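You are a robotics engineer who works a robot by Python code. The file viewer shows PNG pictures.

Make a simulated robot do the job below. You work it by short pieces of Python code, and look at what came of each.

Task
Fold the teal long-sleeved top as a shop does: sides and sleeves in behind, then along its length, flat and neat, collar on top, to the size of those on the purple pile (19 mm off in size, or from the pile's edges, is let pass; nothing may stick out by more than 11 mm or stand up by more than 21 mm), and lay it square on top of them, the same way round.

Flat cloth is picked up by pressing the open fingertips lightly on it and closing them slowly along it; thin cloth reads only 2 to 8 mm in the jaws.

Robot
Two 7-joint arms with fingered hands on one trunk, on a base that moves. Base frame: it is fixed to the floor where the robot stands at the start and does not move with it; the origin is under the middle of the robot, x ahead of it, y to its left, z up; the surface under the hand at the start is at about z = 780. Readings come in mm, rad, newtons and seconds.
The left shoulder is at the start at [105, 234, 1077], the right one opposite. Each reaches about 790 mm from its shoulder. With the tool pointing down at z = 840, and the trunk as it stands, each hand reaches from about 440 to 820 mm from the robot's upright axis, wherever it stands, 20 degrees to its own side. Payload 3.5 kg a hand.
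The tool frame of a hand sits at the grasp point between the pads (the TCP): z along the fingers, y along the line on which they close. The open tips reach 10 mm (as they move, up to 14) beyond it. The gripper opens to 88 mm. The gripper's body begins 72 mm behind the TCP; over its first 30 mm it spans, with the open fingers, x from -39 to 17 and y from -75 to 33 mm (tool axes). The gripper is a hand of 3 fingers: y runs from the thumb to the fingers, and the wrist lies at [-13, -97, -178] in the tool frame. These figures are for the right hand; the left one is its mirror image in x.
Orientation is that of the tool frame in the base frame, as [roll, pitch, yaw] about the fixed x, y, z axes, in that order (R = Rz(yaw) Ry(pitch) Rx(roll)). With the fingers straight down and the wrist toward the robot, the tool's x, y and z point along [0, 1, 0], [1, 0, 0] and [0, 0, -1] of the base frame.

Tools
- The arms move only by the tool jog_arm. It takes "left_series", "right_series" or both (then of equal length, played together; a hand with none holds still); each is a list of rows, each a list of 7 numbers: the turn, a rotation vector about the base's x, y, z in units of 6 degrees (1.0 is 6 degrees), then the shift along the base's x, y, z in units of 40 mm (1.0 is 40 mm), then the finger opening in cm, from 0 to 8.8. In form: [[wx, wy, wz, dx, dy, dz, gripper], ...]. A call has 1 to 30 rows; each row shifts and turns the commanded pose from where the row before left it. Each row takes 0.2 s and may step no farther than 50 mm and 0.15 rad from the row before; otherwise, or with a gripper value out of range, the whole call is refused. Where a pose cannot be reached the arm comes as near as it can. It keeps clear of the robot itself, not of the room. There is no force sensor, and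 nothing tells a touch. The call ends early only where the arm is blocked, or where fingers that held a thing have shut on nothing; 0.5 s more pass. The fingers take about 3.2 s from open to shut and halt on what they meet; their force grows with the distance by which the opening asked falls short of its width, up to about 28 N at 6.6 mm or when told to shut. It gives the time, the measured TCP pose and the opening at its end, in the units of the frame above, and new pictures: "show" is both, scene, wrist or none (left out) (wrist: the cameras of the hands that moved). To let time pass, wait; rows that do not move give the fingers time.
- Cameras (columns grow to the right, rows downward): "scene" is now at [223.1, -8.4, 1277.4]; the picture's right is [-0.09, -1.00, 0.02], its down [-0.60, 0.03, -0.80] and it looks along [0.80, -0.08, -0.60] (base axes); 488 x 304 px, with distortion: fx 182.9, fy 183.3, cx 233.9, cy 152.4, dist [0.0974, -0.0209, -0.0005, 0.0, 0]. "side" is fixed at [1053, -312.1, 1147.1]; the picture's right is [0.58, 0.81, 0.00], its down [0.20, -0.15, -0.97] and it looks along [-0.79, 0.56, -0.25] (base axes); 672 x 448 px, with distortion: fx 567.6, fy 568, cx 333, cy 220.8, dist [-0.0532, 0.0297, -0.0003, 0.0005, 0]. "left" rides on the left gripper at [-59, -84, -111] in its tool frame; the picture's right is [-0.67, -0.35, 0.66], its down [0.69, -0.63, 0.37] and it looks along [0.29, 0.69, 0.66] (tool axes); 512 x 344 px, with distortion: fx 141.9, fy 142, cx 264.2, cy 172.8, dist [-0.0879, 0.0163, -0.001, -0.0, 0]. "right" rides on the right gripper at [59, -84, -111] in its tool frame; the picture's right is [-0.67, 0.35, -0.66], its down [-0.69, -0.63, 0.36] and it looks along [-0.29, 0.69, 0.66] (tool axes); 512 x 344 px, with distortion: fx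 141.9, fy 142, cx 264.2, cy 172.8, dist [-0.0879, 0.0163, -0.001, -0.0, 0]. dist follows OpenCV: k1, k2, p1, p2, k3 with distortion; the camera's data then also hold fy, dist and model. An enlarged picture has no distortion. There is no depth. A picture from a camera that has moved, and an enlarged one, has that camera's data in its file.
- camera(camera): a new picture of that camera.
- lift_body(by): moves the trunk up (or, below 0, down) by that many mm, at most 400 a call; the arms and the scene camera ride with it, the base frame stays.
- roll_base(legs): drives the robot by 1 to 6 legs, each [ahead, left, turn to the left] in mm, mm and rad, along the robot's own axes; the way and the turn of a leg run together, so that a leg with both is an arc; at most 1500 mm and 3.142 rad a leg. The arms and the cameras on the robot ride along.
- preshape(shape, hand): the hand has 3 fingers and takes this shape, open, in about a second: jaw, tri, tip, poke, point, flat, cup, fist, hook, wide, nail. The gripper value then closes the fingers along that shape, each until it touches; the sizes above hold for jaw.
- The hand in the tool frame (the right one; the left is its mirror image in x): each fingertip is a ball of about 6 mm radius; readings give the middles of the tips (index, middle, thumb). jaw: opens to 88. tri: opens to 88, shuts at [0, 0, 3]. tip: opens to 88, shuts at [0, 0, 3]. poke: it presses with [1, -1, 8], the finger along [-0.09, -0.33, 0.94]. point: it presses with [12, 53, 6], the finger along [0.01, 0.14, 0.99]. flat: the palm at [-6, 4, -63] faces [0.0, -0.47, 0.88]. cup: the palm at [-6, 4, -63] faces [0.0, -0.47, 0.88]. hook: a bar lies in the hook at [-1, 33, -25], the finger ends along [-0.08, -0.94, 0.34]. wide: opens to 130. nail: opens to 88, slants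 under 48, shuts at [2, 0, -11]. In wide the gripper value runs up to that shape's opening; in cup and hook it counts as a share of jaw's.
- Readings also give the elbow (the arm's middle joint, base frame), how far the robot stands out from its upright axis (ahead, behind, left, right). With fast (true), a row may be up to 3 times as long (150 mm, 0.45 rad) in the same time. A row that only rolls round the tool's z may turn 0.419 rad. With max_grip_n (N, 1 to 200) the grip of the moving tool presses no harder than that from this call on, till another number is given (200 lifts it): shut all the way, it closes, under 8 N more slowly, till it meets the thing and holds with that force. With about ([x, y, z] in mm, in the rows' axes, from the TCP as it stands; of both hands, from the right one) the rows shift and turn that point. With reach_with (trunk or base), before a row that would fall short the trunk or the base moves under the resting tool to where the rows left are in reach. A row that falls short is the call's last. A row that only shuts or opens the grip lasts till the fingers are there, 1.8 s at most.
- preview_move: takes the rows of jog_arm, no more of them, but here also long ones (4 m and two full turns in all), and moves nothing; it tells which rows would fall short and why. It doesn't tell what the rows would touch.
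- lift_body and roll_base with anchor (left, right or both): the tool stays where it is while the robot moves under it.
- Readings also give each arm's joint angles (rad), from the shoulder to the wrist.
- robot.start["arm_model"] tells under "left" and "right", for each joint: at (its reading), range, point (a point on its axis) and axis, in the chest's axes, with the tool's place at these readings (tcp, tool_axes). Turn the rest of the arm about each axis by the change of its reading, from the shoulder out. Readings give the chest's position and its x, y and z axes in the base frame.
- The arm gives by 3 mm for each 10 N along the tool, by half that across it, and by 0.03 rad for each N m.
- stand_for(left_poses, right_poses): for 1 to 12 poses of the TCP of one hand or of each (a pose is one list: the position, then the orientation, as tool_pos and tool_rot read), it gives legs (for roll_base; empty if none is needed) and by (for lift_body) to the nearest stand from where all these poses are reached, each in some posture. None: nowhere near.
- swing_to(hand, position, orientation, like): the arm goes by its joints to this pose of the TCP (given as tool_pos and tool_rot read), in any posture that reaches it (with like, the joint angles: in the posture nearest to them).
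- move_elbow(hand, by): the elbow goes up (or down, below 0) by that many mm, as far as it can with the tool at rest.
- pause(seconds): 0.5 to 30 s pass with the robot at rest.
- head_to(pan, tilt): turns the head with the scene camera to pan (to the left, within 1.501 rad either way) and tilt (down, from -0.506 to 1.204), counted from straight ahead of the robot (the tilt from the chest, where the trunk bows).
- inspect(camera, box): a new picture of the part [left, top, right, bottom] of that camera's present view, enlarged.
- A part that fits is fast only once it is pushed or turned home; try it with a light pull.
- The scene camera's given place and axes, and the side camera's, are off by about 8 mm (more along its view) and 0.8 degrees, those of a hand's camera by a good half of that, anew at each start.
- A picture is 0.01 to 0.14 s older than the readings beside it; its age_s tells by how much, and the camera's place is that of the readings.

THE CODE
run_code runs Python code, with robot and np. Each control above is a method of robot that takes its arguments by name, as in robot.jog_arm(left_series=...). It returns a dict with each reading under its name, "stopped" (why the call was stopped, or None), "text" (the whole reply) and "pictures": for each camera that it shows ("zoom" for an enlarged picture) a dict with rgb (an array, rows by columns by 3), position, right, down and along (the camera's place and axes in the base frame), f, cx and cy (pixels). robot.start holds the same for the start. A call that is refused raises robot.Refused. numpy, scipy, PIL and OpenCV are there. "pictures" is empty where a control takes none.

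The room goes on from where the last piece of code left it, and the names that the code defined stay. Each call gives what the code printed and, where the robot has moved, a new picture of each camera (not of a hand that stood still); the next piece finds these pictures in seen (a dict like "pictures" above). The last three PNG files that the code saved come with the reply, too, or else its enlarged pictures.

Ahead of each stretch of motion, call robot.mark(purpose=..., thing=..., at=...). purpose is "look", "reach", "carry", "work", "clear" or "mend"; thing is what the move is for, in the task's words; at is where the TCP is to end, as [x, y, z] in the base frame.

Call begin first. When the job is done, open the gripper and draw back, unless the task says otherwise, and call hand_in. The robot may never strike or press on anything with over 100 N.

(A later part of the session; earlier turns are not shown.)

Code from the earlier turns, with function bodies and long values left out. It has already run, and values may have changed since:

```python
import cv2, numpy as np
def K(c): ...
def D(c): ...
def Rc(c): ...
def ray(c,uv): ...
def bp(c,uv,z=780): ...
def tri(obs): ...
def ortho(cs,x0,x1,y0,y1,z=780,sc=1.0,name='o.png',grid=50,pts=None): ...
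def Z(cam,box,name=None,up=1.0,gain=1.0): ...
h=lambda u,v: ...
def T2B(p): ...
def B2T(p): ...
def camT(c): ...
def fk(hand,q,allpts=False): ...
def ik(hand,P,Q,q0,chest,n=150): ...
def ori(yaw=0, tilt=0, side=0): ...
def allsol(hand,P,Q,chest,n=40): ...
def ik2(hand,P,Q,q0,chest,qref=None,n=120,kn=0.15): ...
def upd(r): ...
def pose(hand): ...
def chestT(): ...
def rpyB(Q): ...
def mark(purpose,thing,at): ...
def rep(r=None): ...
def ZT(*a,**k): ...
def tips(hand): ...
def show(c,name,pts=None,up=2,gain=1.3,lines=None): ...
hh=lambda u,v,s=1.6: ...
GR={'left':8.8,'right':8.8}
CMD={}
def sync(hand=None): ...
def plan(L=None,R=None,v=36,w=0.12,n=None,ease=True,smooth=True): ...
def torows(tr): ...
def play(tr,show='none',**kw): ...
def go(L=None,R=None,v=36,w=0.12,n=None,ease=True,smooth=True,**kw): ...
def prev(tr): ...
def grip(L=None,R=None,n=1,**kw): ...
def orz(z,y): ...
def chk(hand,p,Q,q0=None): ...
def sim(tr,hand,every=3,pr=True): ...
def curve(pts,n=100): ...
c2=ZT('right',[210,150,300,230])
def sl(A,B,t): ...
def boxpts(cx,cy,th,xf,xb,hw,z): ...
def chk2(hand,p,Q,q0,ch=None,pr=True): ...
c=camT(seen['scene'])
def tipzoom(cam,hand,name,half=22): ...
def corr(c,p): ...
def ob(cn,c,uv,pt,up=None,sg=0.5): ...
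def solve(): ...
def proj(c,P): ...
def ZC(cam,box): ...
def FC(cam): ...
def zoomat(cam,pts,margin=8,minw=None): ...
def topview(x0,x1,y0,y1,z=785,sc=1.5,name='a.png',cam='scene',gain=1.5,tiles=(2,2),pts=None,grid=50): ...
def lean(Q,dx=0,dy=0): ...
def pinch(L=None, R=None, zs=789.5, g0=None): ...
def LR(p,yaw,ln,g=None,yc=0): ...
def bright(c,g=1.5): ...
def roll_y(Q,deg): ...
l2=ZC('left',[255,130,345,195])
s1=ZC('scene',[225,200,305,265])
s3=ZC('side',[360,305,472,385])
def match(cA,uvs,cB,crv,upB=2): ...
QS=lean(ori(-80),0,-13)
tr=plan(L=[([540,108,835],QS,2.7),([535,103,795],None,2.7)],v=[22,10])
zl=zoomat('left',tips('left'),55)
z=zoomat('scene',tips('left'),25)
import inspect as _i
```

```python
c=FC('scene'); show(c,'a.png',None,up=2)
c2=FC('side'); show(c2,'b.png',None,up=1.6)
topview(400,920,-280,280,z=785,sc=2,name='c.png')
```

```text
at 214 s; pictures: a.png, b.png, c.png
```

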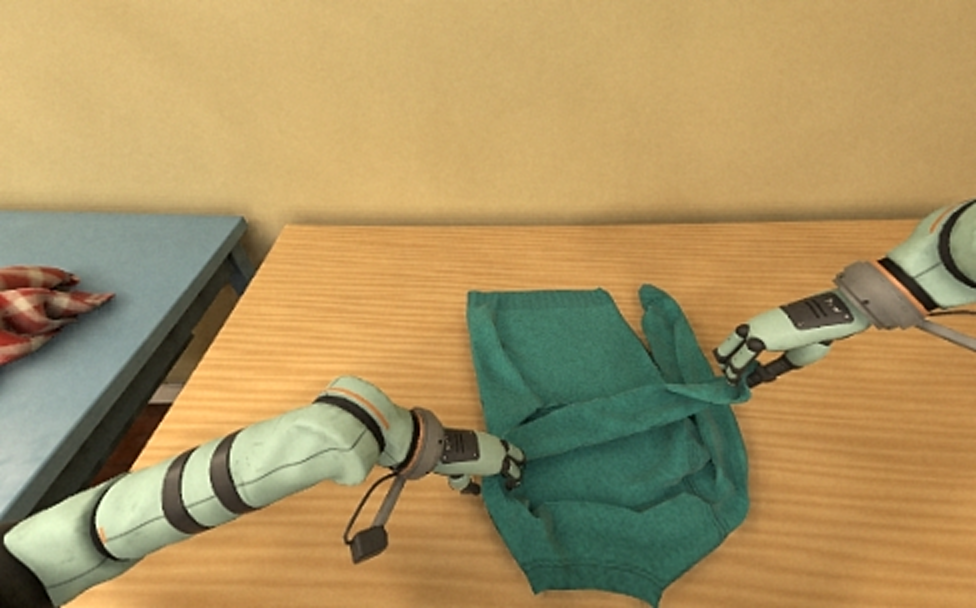

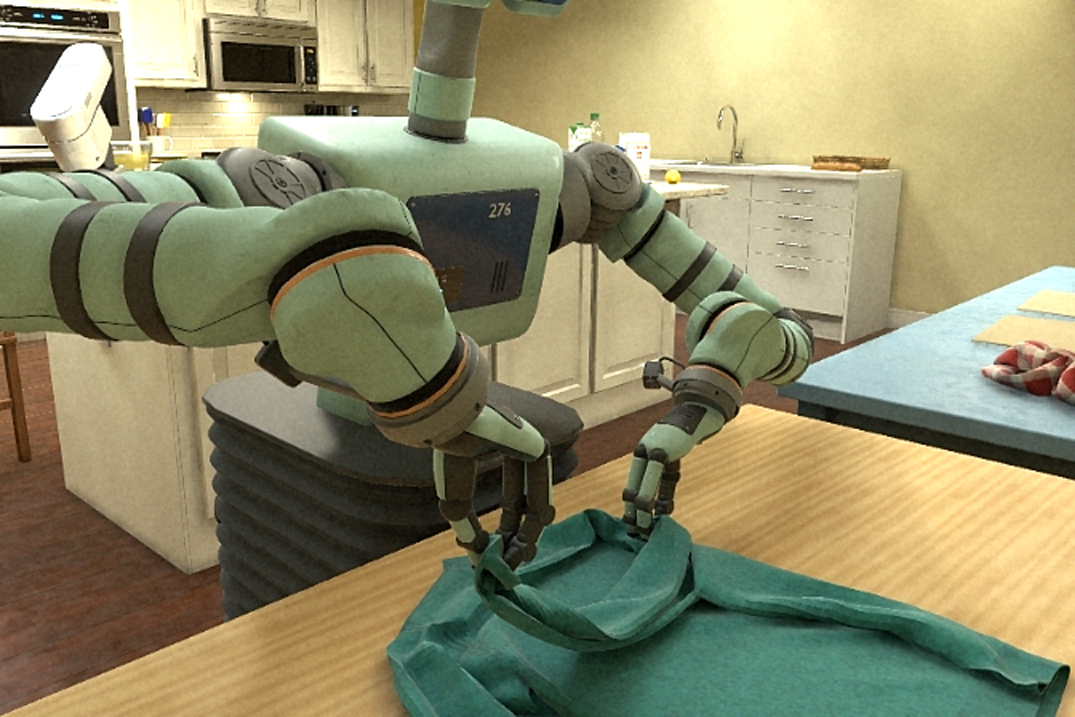

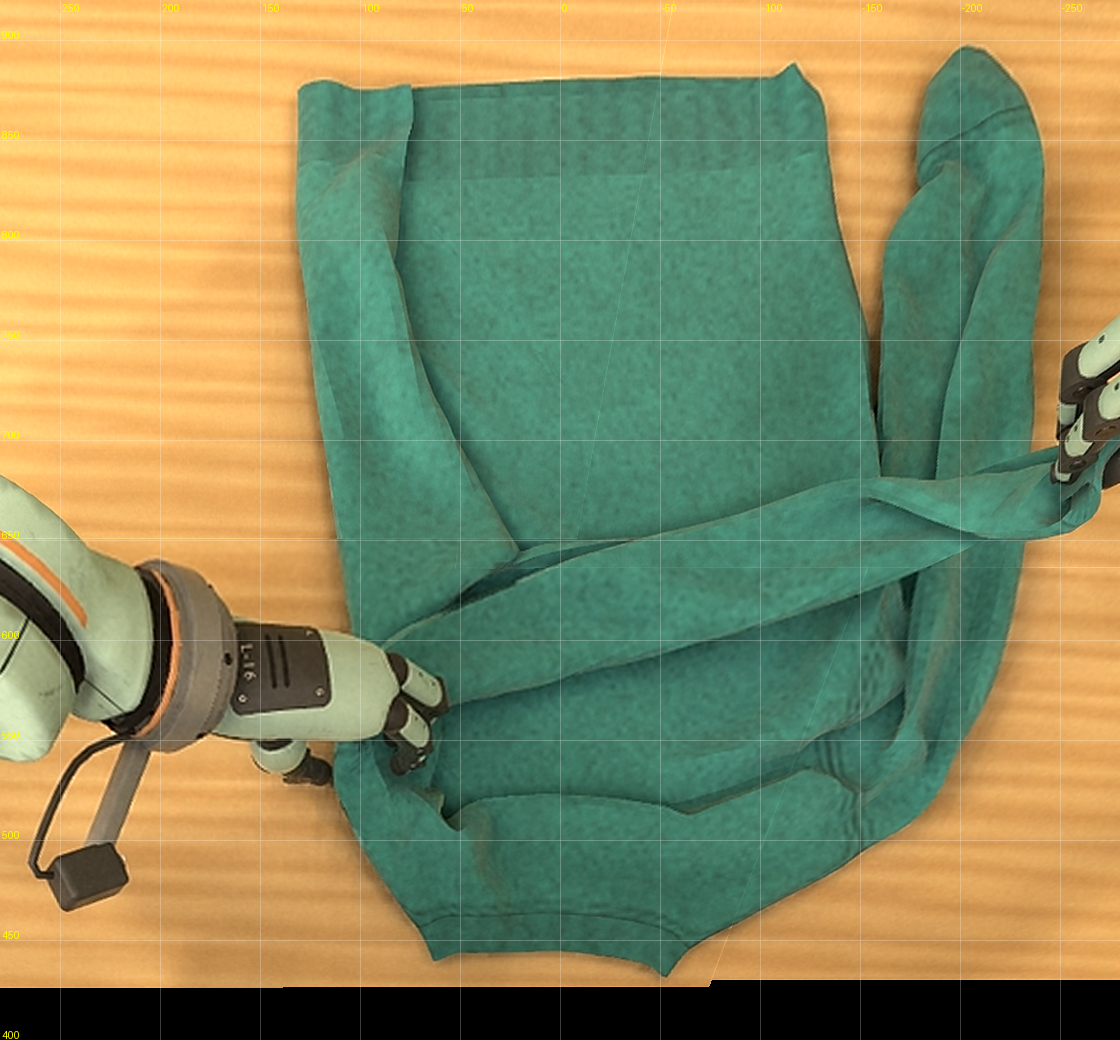

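```python
print(CMD, GR)
zc=zoomat('side',[(535,103,795),(480,60,790),(600,130,790),(560,40,830)],margin=10); show(zc,'a.png',None,up=1)
c3=FC('left'); show(c3,'b.png',None,up=2)
```

```text
{'left': (array([535., 103., 795.]), array([[ 0.98,  0.17,  0.  ],
       [ 0.17, -0.96, -0.22],
       [-0.04,  0.22, -0.97]])), 'right': (array([ 620., -178.,  895.]), array([[-1.  ,  0.09,  0.  ],
       [ 0.09,  1.  ,  0.  ],
       [ 0.  ,  0.  , -1.  ]]))} {'left': 2.7, 'right': 0.0}
at 214 s; pictures: a.png, b.png
```

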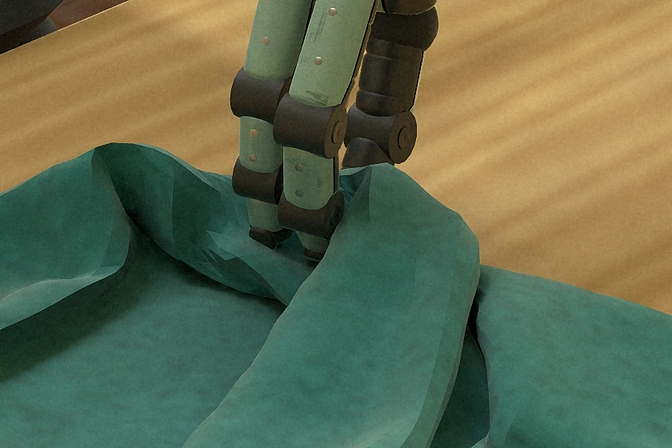

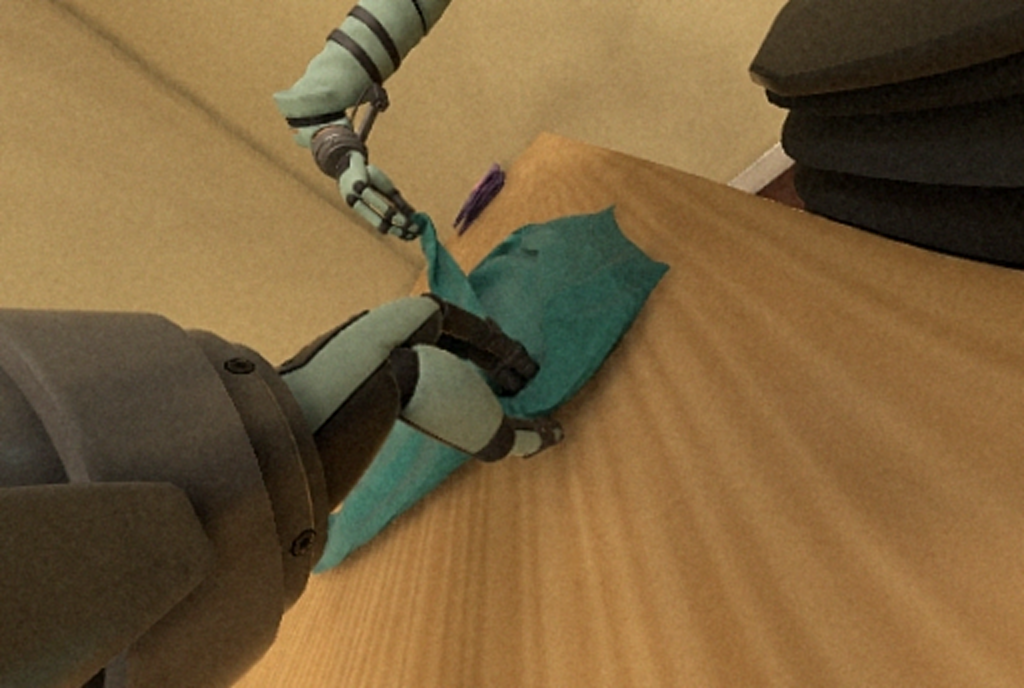

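```python
mark('work','left shoulder of the teal top',(487,50,800))
pinch(L=1)
rep()
zc=zoomat('side',[(535,103,795),(440,60,790),(600,130,790),(560,0,830)],margin=10); show(zc,'a.png',None,up=1)
zs_=zoomat('scene',[(440,160,790),(440,-20,790),(660,160,790),(660,-20,790)],margin=4); show(zs_,'b.png',None,up=1.5)
```

```text
grip {'left_series': 0.0} None t 216.5
t 216.5 stopped None
left [534.7 101.7 796.6] y [ 0.18 -0.96  0.22] z [-0.   -0.23 -0.97] w 0.0 q [ 0.88  0.69 -0.84  2.15  1.38 -1.18  0.27] el [440. 503. 880.]
right [ 619.2 -178.7  895.6] y [ 0.09  1.   -0.  ] z [-0. -0. -1.] w 1.1 q [ 0.98  1.55 -0.7   1.81  2.57 -1.43 -0.66] el [ 358. -393. 1080.]
at 217 s; pictures: scene, left, side, a.png, b.png
```

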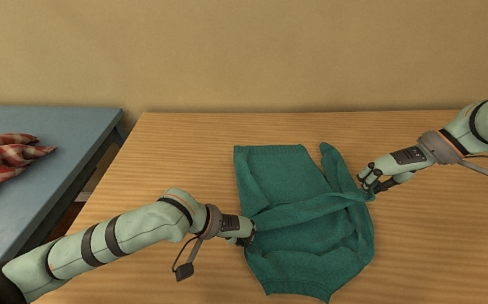

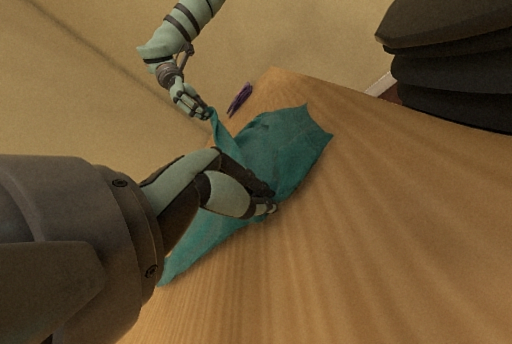

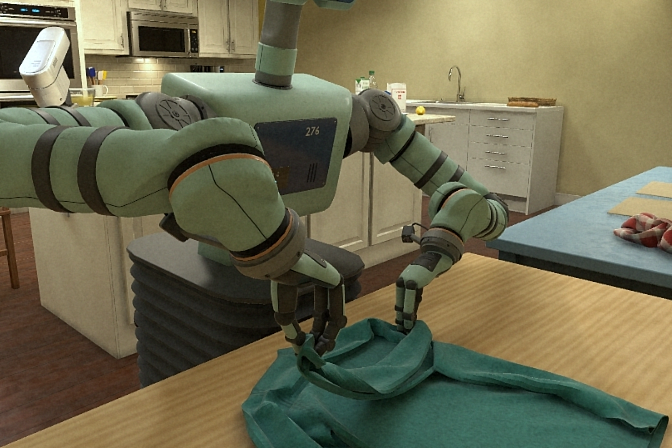

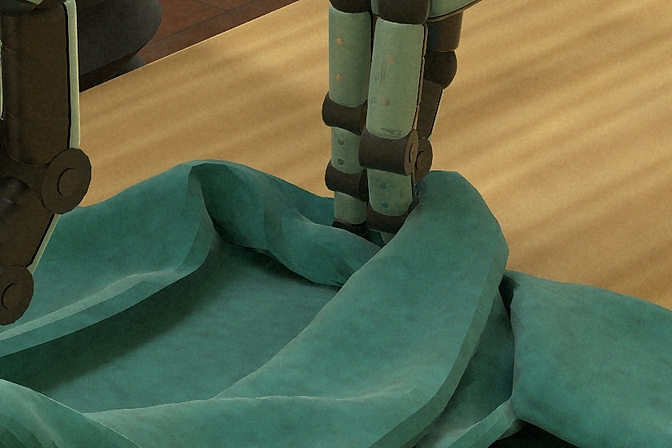

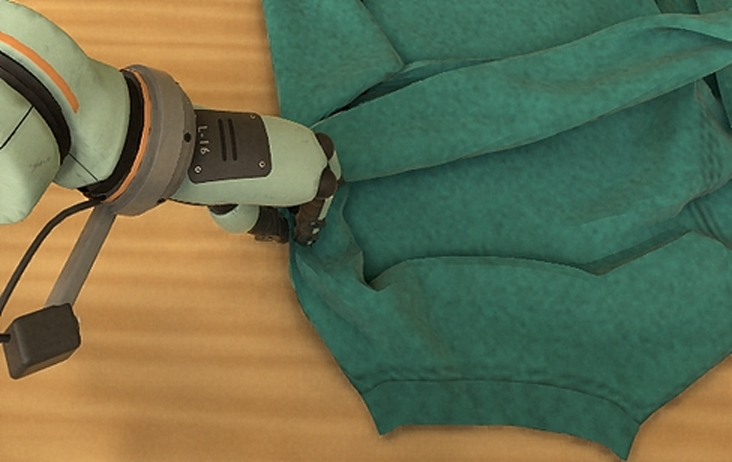

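```python
QS=CMD['left'][1]
tr=plan(L=[((512,108,826),QS,0),((492,92,845),lean(ori(-80),-4,-8),0)],v=14)
s=sim(tr,'left',2); print([(round(a[1],1),round(a[2],3),round(a[3],2)) for a in s])
play(tr)
zc=zoomat('side',[(535,103,795),(420,60,790),(640,130,790),(560,-40,860)],margin=10); show(zc,'a.png',None,up=1.5)
zs_=zoomat('scene',[(420,160,790),(420,-120,790),(680,160,790),(680,-120,790)],margin=4); show(zs_,'b.png',None,up=1.5)
```

```text
2 [526. 107. 809.] ep0 m0.32 [ 0.88  0.71 -0.83  2.2   1.4  -1.2   0.3 ] [440. 507. 885.]
4 [510. 108. 828.] ep0 m0.24 [ 0.91  0.73 -0.83  2.27  1.42 -1.25  0.41] [447. 509. 894.]
6 [495.  96. 842.] ep0 m0.23 [ 1.03  0.69 -0.87  2.28  1.48 -1.36  0.57] [472. 490. 911.]
7 [492.  92. 845.] ep0 m0.24 [ 1.06  0.68 -0.89  2.28  1.5  -1.38  0.61] [478. 484. 915.]
[(np.float64(0.0), np.float64(0.0), np.float64(0.36)), (np.float64(0.0), np.float64(0.0), np.float64(0.32)), (np.float64(0.0), np.float64(0.0), np.float64(0.28)), (np.float64(0.0), np.float64(0.0), np.float64(0.24)), (np.float64(0.0), np.float64(0.0), np.float64(0.23)), (np.float64(0.0), np.float64(0.0), np.float64(0.23)), (np.float64(0.0), np.float64(0.0), np.float64(0.24))]
left at [491.3  90.5 846.1] err [-0.7 -1.5  1.1] 0.005 w 0.0 t 218.4
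at 219 s; pictures: scene, left, side, a.png, b.png
```

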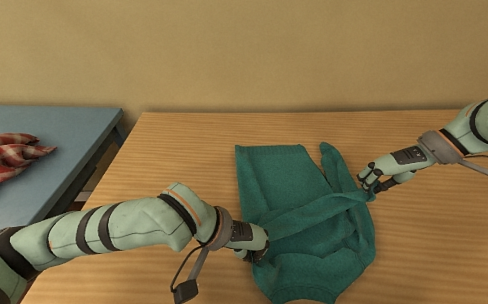

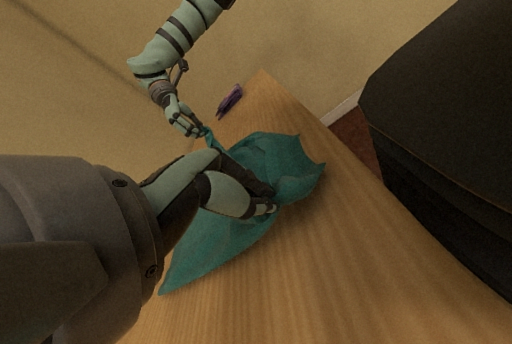

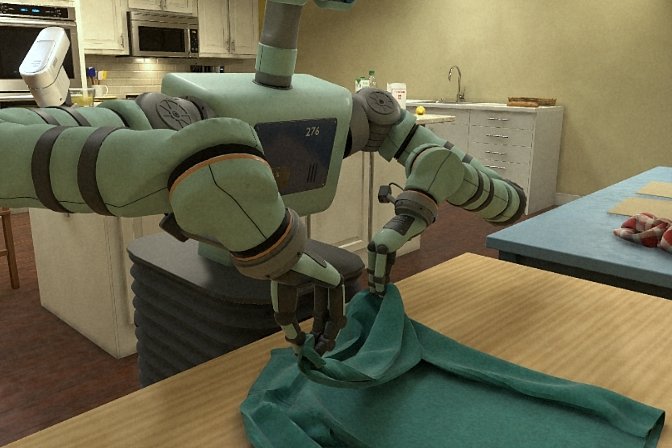

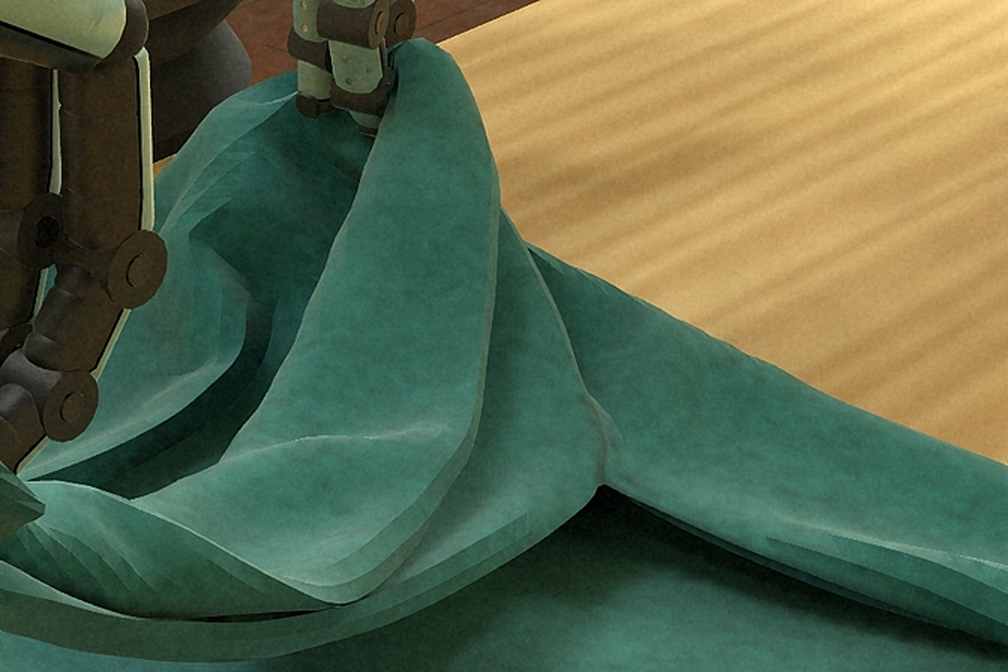

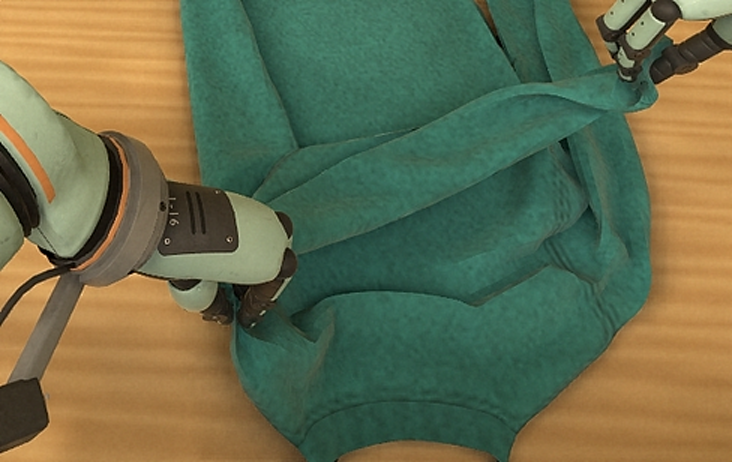

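```python
topview(400,920,-280,280,z=785,sc=2,name='c.png')
zc=zoomat('side',[(400,103,795),(400,-200,790),(660,130,790),(660,-200,790),(560,-40,880)],margin=10); show(zc,'a.png',None,up=1.5)
zl=ZC('left',(150,90,360,260)); show(zl,'b.png',None,up=2)
```

```text
at 219 s; pictures: c.png, a.png, b.png
```

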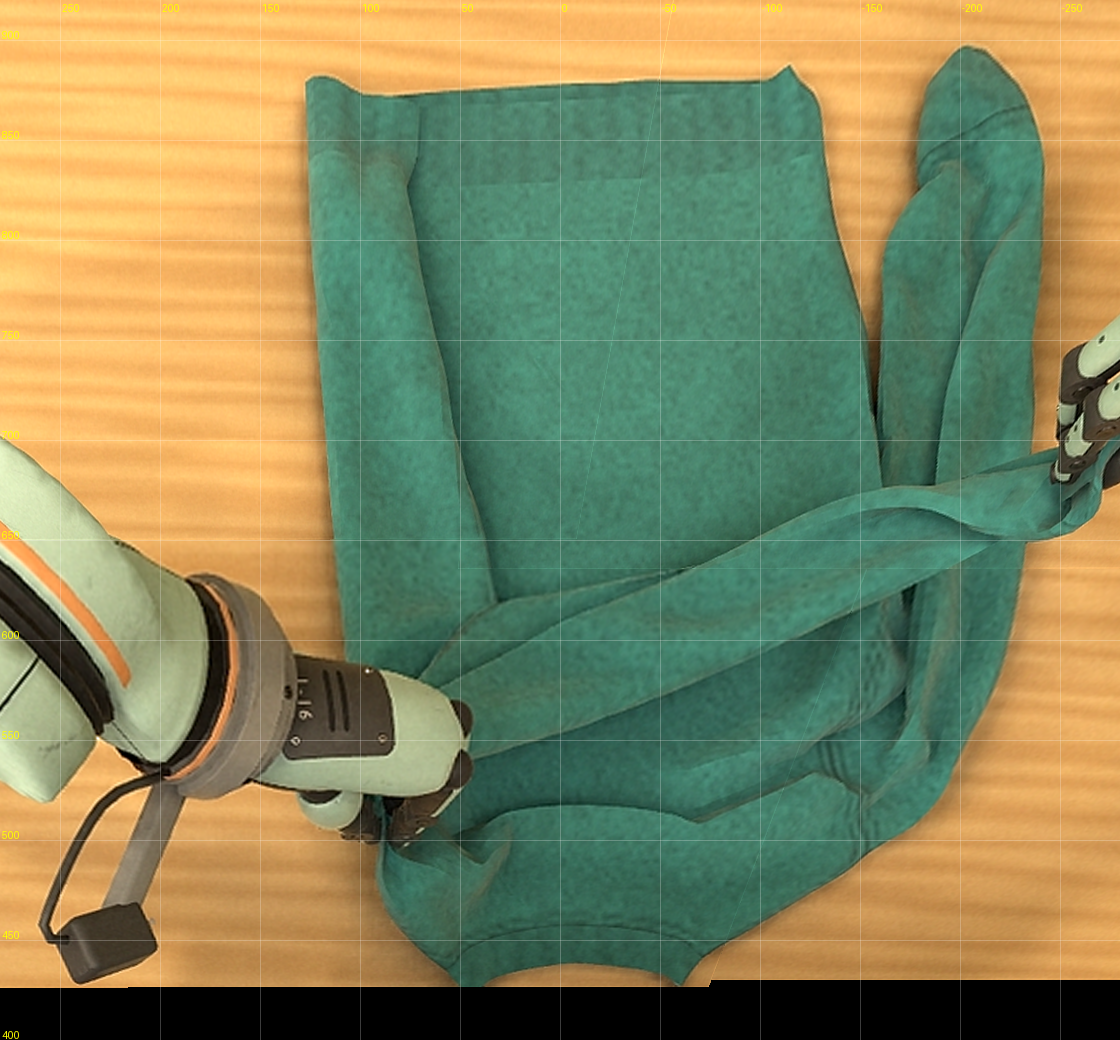

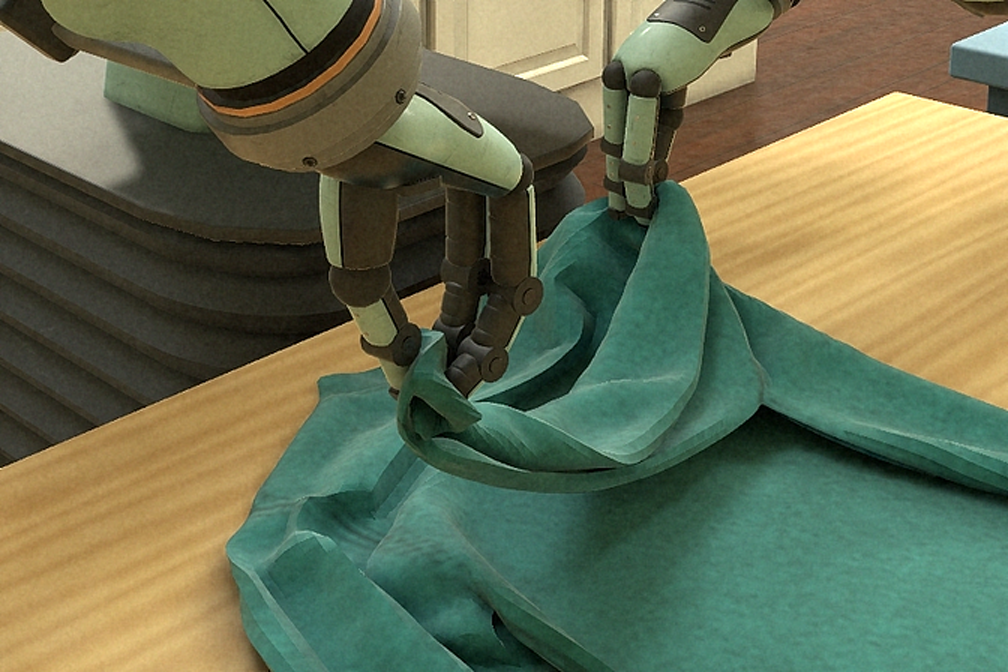

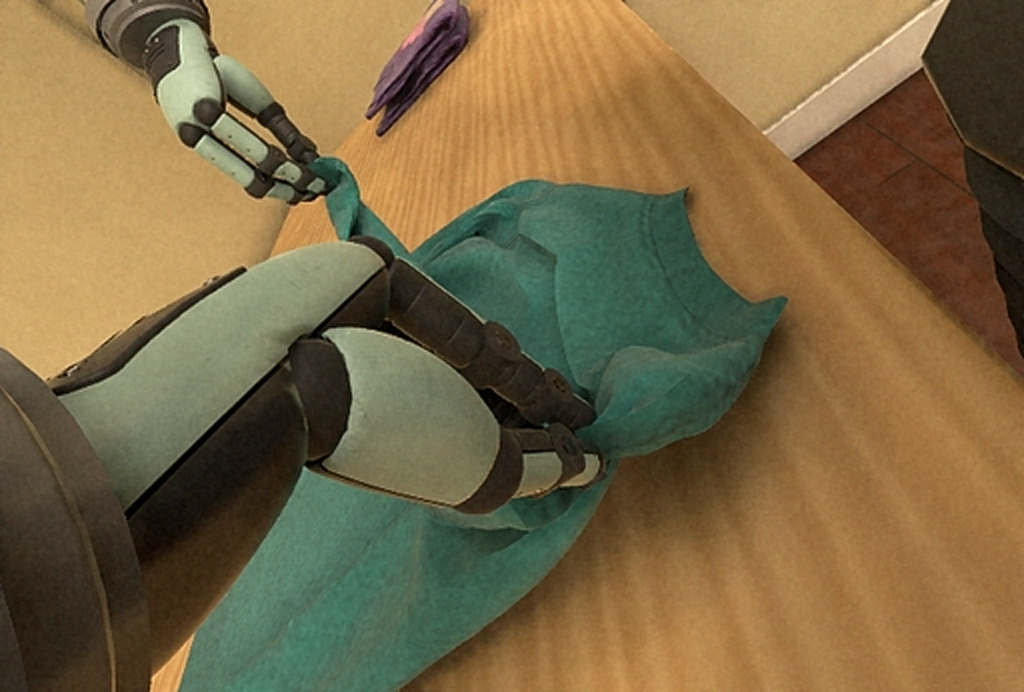

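```python
for yaw in (-80,-100,-120,-135):
    for dx,dy in ((0,0),(0,15),(0,30),(15,15),(25,15),(-15,30),(30,0)):
        tr=plan(L=[((488,55,808),lean(ori(yaw),dx,dy),0)],v=14)
        import io,contextlib
        with contextlib.redirect_stdout(io.StringIO()):
            s=sim(tr,'left',99)
        a=s[-1]; print(yaw,dx,dy,'ep',round(a[1],1),'er',round(a[2],3),'m',round(a[3],2),a[0].round(2),a[4].round())
```

```text
-80 0 0 ep 0.0 er 0.0 m 0.34 [ 1.14  0.51 -1.05  2.18  1.35 -1.52  0.75] [496. 429. 907.]
-80 0 15 ep 0.0 er 0.0 m 0.45 [ 1.38  0.43 -1.18  2.06  1.56 -1.71  0.94] [532. 383. 960.]
-80 0 30 ep 0.0 er 0.0 m 0.62 [ 1.58  0.31 -1.31  1.9   1.8  -1.85  1.05] [ 546.  331. 1007.]
-80 15 15 ep 0.0 er 0.0 m 0.34 [ 1.36  0.39 -1.25  2.18  1.35 -1.85  1.01] [529. 374. 951.]
-80 25 15 ep 0.0 er 0.0 m 0.27 [ 1.33  0.36 -1.3   2.24  1.2  -1.96  1.04] [523. 367. 939.]
-80 -15 30 ep 0.0 er 0.0 m 0.74 [ 1.56  0.34 -1.27  1.77  1.97 -1.78  1.  ] [ 546.  340. 1003.]
-80 30 0 ep 0.0 er 0.0 m 0.15 [ 1.02  0.42 -1.22  2.36  0.75 -1.75  0.79] [470. 415. 869.]
-100 0 0 ep 0.0 er 0.0 m 0.45 [ 1.17  0.51 -1.03  2.06  1.61 -1.44  0.28] [503. 427. 917.]
-100 0 15 ep 0.0 er 0.0 m 0.57 [ 1.38  0.43 -1.15  1.95  1.77 -1.63  0.48] [532. 383. 962.]
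-100 0 30 ep 0.0 er 0.0 m 0.71 [ 1.56  0.31 -1.27  1.78  1.97 -1.79  0.61] [ 545.  333. 1002.]
-100 15 15 ep 0.0 er 0.0 m 0.43 [ 1.4   0.41 -1.21  2.08  1.55 -1.71  0.56] [534. 376. 964.]
-100 25 15 ep 0.0 er 0.0 m 0.35 [ 1.4   0.39 -1.26  2.16  1.4  -1.79  0.62] [533. 369. 961.]
-100 -15 30 ep 0.0 er 0.0 m 0.72 [ 1.52  0.32 -1.23  1.65  2.15 -1.77  0.57] [543. 340. 991.]
-100 30 0 ep 0.0 er 0.0 m 0.2 [ 1.14  0.47 -1.19  2.31  1.03 -1.64  0.46] [495. 416. 902.]
-120 0 0 ep 0.0 er 0.0 m 0.59 [ 1.23  0.47 -1.03  1.92  1.9  -1.51 -0.13] [512. 412. 927.]
-120 0 15 ep 0.0 er 0.0 m 0.71 [ 1.4   0.38 -1.14  1.8   2.03 -1.68  0.08] [535. 369. 965.]
-120 0 30 ep 0.0 er 0.0 m 0.66 [ 1.56  0.27 -1.26  1.63  2.2  -1.85  0.22] [543. 321. 999.]
-120 15 15 ep 0.0 er 0.0 m 0.56 [ 1.44  0.38 -1.2   1.95  1.8  -1.71  0.17] [538. 364. 974.]
-120 25 15 ep 0.0 er 0.0 m 0.47 [ 1.47  0.37 -1.25  2.04  1.66 -1.75  0.24] [539. 358. 979.]
-120 -15 30 ep 0.0 er 0.0 m 0.49 [ 1.51  0.27 -1.22  1.49  2.38 -1.85  0.2 ] [540. 327. 984.]
-120 30 0 ep 0.0 er 0.0 m 0.29 [ 1.26  0.47 -1.18  2.22  1.33 -1.61  0.13] [515. 406. 931.]
-135 0 0 ep 0.0 er 0.0 m 0.7 [ 1.27  0.43 -1.04  1.81  2.1  -1.62 -0.37] [519. 394. 935.]
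-135 0 15 ep 0.0 er 0.0 m 0.64 [ 1.44  0.33 -1.15  1.68  2.22 -1.79 -0.17] [536. 351. 970.]
-135 0 30 ep 0.0 er 0.0 m 0.48 [ 1.58  0.22 -1.27  1.5   2.39 -1.95 -0.01] [540. 304. 999.]
-135 15 15 ep 0.0 er 0.0 m 0.67 [ 1.48  0.34 -1.21  1.84  2.   -1.78 -0.09] [540. 348. 982.]
-135 25 15 ep 0.0 er 0.0 m 0.58 [ 1.51  0.33 -1.25  1.94  1.86 -1.8  -0.01] [542. 343. 989.]
-135 -15 30 ep 0.0 er 0.0 m 0.3 [ 1.51  0.21 -1.22  1.34  2.56 -1.99 -0.02] [536. 308. 981.]
-135 30 0 ep 0.0 er 0.0 m 0.38 [ 1.34  0.44 -1.19  2.14  1.54 -1.64 -0.1 ] [527. 391. 950.]
at 219 s; pictures: none, as the robot has not moved
```

```python
tr=plan(L=[((495,80,838),lean(ori(-95),8,14),0),((494,62,820),lean(ori(-110),18,26),0)],v=12,w=0.11)
s=sim(tr,'left',3)
play(tr)
zc=zoomat('side',[(535,103,795),(420,60,790),(640,130,790),(560,-40,860)],margin=10); show(zc,'a.png',None,up=1.5)
topview(400,920,-280,280,z=785,sc=2,name='c.png')
zl=ZC('left',(150,90,360,260)); show(zl,'b.png',None,up=2)
```

```text
3 [494.  88. 843.] ep0 m0.29 [ 1.24  0.62 -0.99  2.22  1.59 -1.53  0.62] [511. 453. 948.]
6 [495.  78. 837.] ep0 m0.40 [ 1.44  0.5  -1.14  2.11  1.71 -1.71  0.6 ] [539. 399. 987.]
9 [494.  64. 823.] ep0 m0.55 [ 1.56  0.36 -1.25  1.96  1.83 -1.82  0.47] [ 547.  347. 1006.]
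10 [494.  62. 820.] ep0 m0.57 [ 1.58  0.34 -1.27  1.94  1.84 -1.84  0.45] [ 547.  339. 1008.]
left at [493.7  60.3 821.1] err [-0.3 -1.7  1.1] 0.004 w 0.0 t 221.0
at 221 s; pictures: scene, left, side, a.png, c.png, b.png
```

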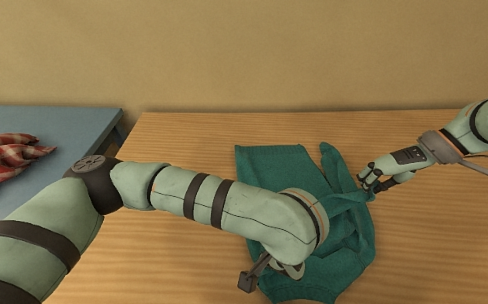

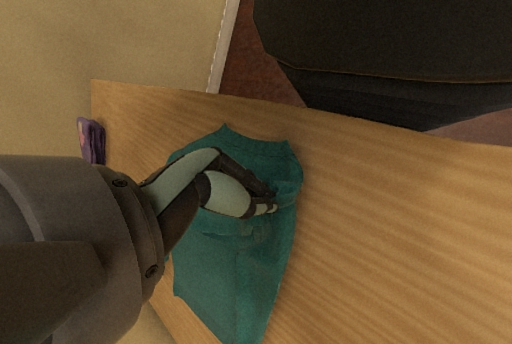

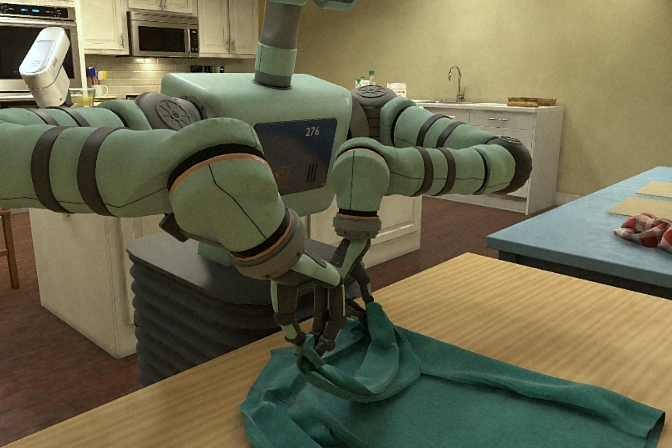

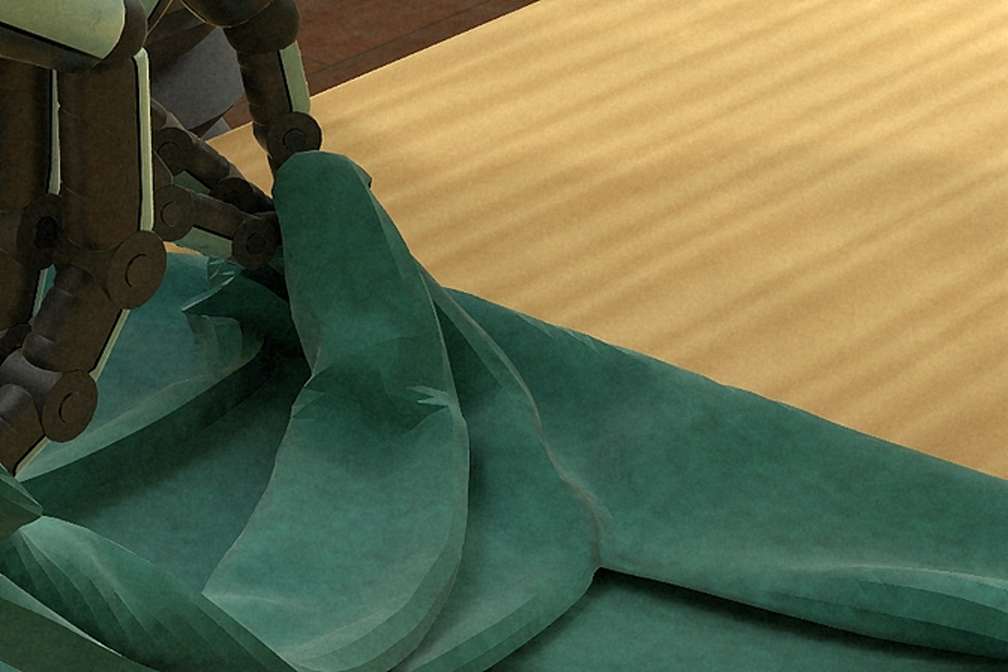

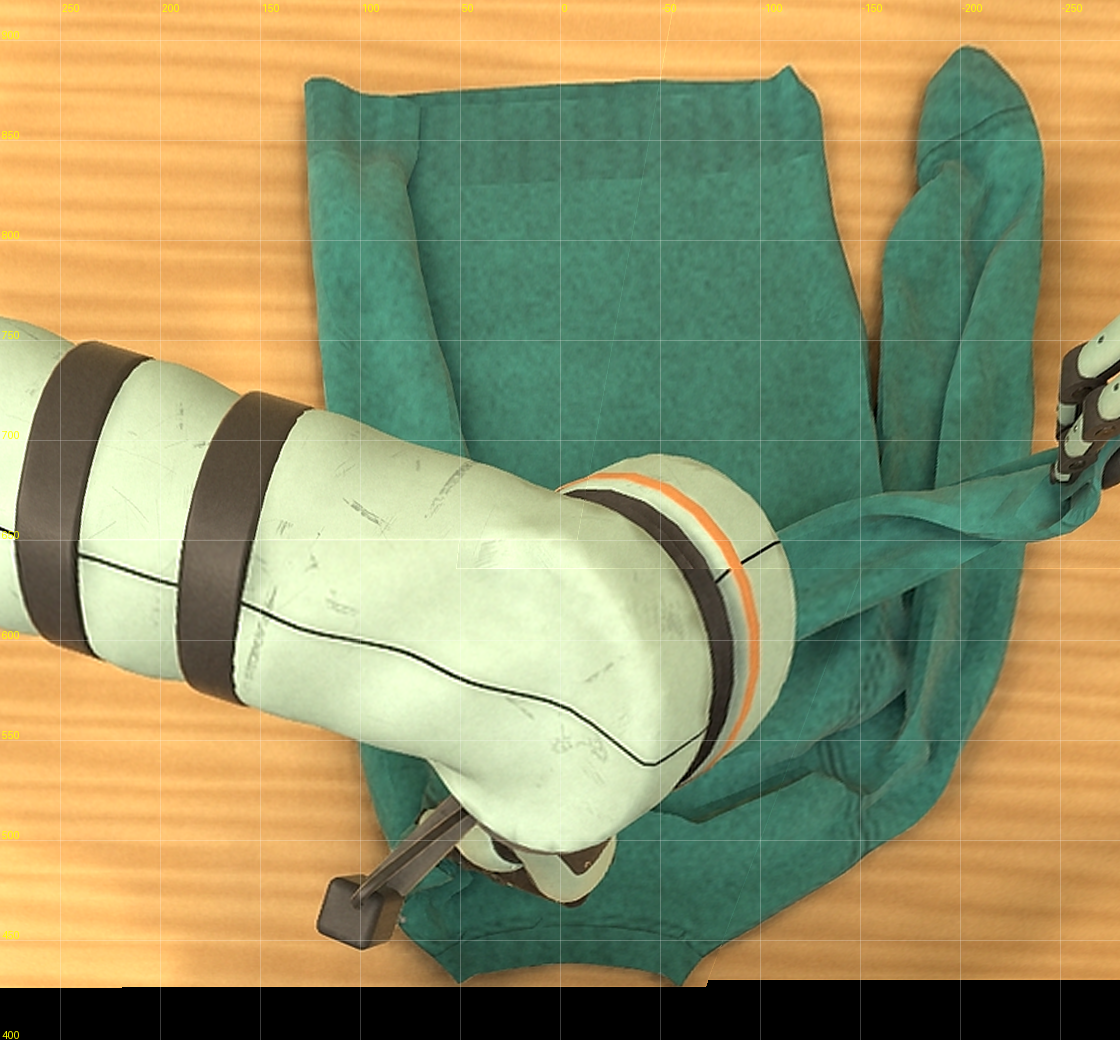

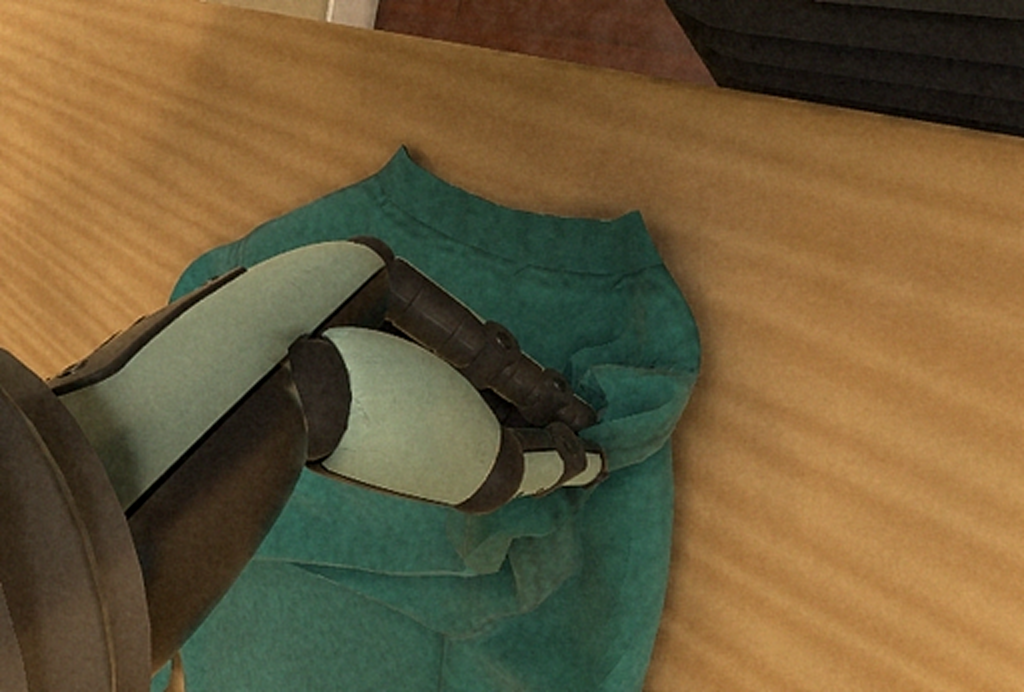

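```python
mark('work','left sleeve of the teal top',(818,62,805))
QL=lean(ori(-105),30,22)
tr=plan(L=[((493,63,817),lean(ori(-108),22,25),0),((492,64,815),lean(ori(-106),26,23),0),((492,65,813),QL,0)],
        R=[((712,-165,892),ori(70),0),((762,-95,922),ori(52),0),((786,-15,930),lean(ori(36),8,0),0)],v=26,w=0.11)
s=sim(tr,'left',4);s=sim(tr,'right',3)
print(prev(tr))
```

```text
4 [493.  63. 817.] ep0 m0.51 [ 1.57  0.35 -1.29  2.    1.75 -1.83  0.49] [ 547.  341. 1007.]
8 [492.  64. 815.] ep0 m0.43 [ 1.55  0.36 -1.32  2.08  1.63 -1.83  0.55] [ 546.  347. 1002.]
12 [492.  65. 813.] ep0 m0.38 [ 1.55  0.37 -1.34  2.13  1.54 -1.84  0.59] [ 546.  349. 1000.]
3 [ 682. -173.  892.] ep0 m0.42 [ 1.11  1.37 -0.75  1.6   2.44 -1.45 -0.51] [ 403. -374. 1053.]
6 [ 738. -141.  903.] ep0 m0.63 [ 1.26  1.24 -0.82  1.49  2.23 -1.36 -0.24] [ 442. -346. 1050.]
9 [772. -71. 926.] ep0 m0.96 [ 1.41  1.13 -0.93  1.56  1.9  -1.22  0.22] [ 475. -316. 1061.]
12 [786. -15. 930.] ep0 m0.87 [ 1.49  1.04 -1.02  1.65  1.54 -1.16  0.66] [ 496. -290. 1064.]
12 rows: every row is in reach
left fingertips at the last pose, as now bent (base frame): [[465.0, 162.0, 809.0], [479.0, 160.0, 815.0], [470.0, 172.0, 815.0]]
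right fingertips at the last pose, as now bent (base frame): [[775.0, 153.0, 927.0], [780.0, 138.0, 930.0], [765.0, 144.0, 929.0]]
None
at 221 s; pictures: scene, side
```

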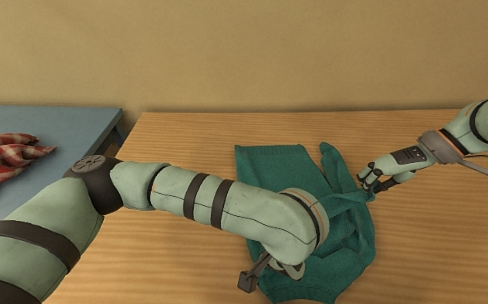

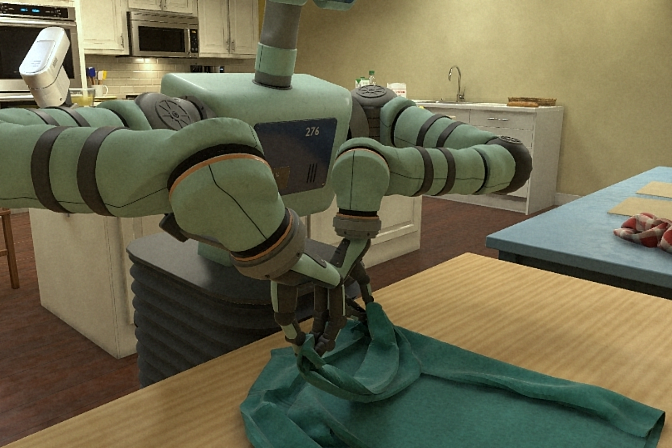

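```python
play(tr)
zc=zoomat('side',[(440,103,795),(440,-60,790),(880,130,790),(800,-40,960)],margin=10); show(zc,'a.png',None,up=1.6)
topview(400,920,-280,280,z=785,sc=2,name='c.png')
zl=ZC('left',(130,120,360,344)); show(zl,'b.png',None,up=2)
```

```text
left at [491.4  63.8 814.1] err [-0.6 -1.2  1.1] 0.005 w 0.0 t 224.6
right at [785.4 -16.2 929.8] err [-0.6 -1.2 -0.2] 0.004 w 1.1 t 224.6
at 225 s; pictures: scene, right, left, side, a.png, c.png, b.png
```

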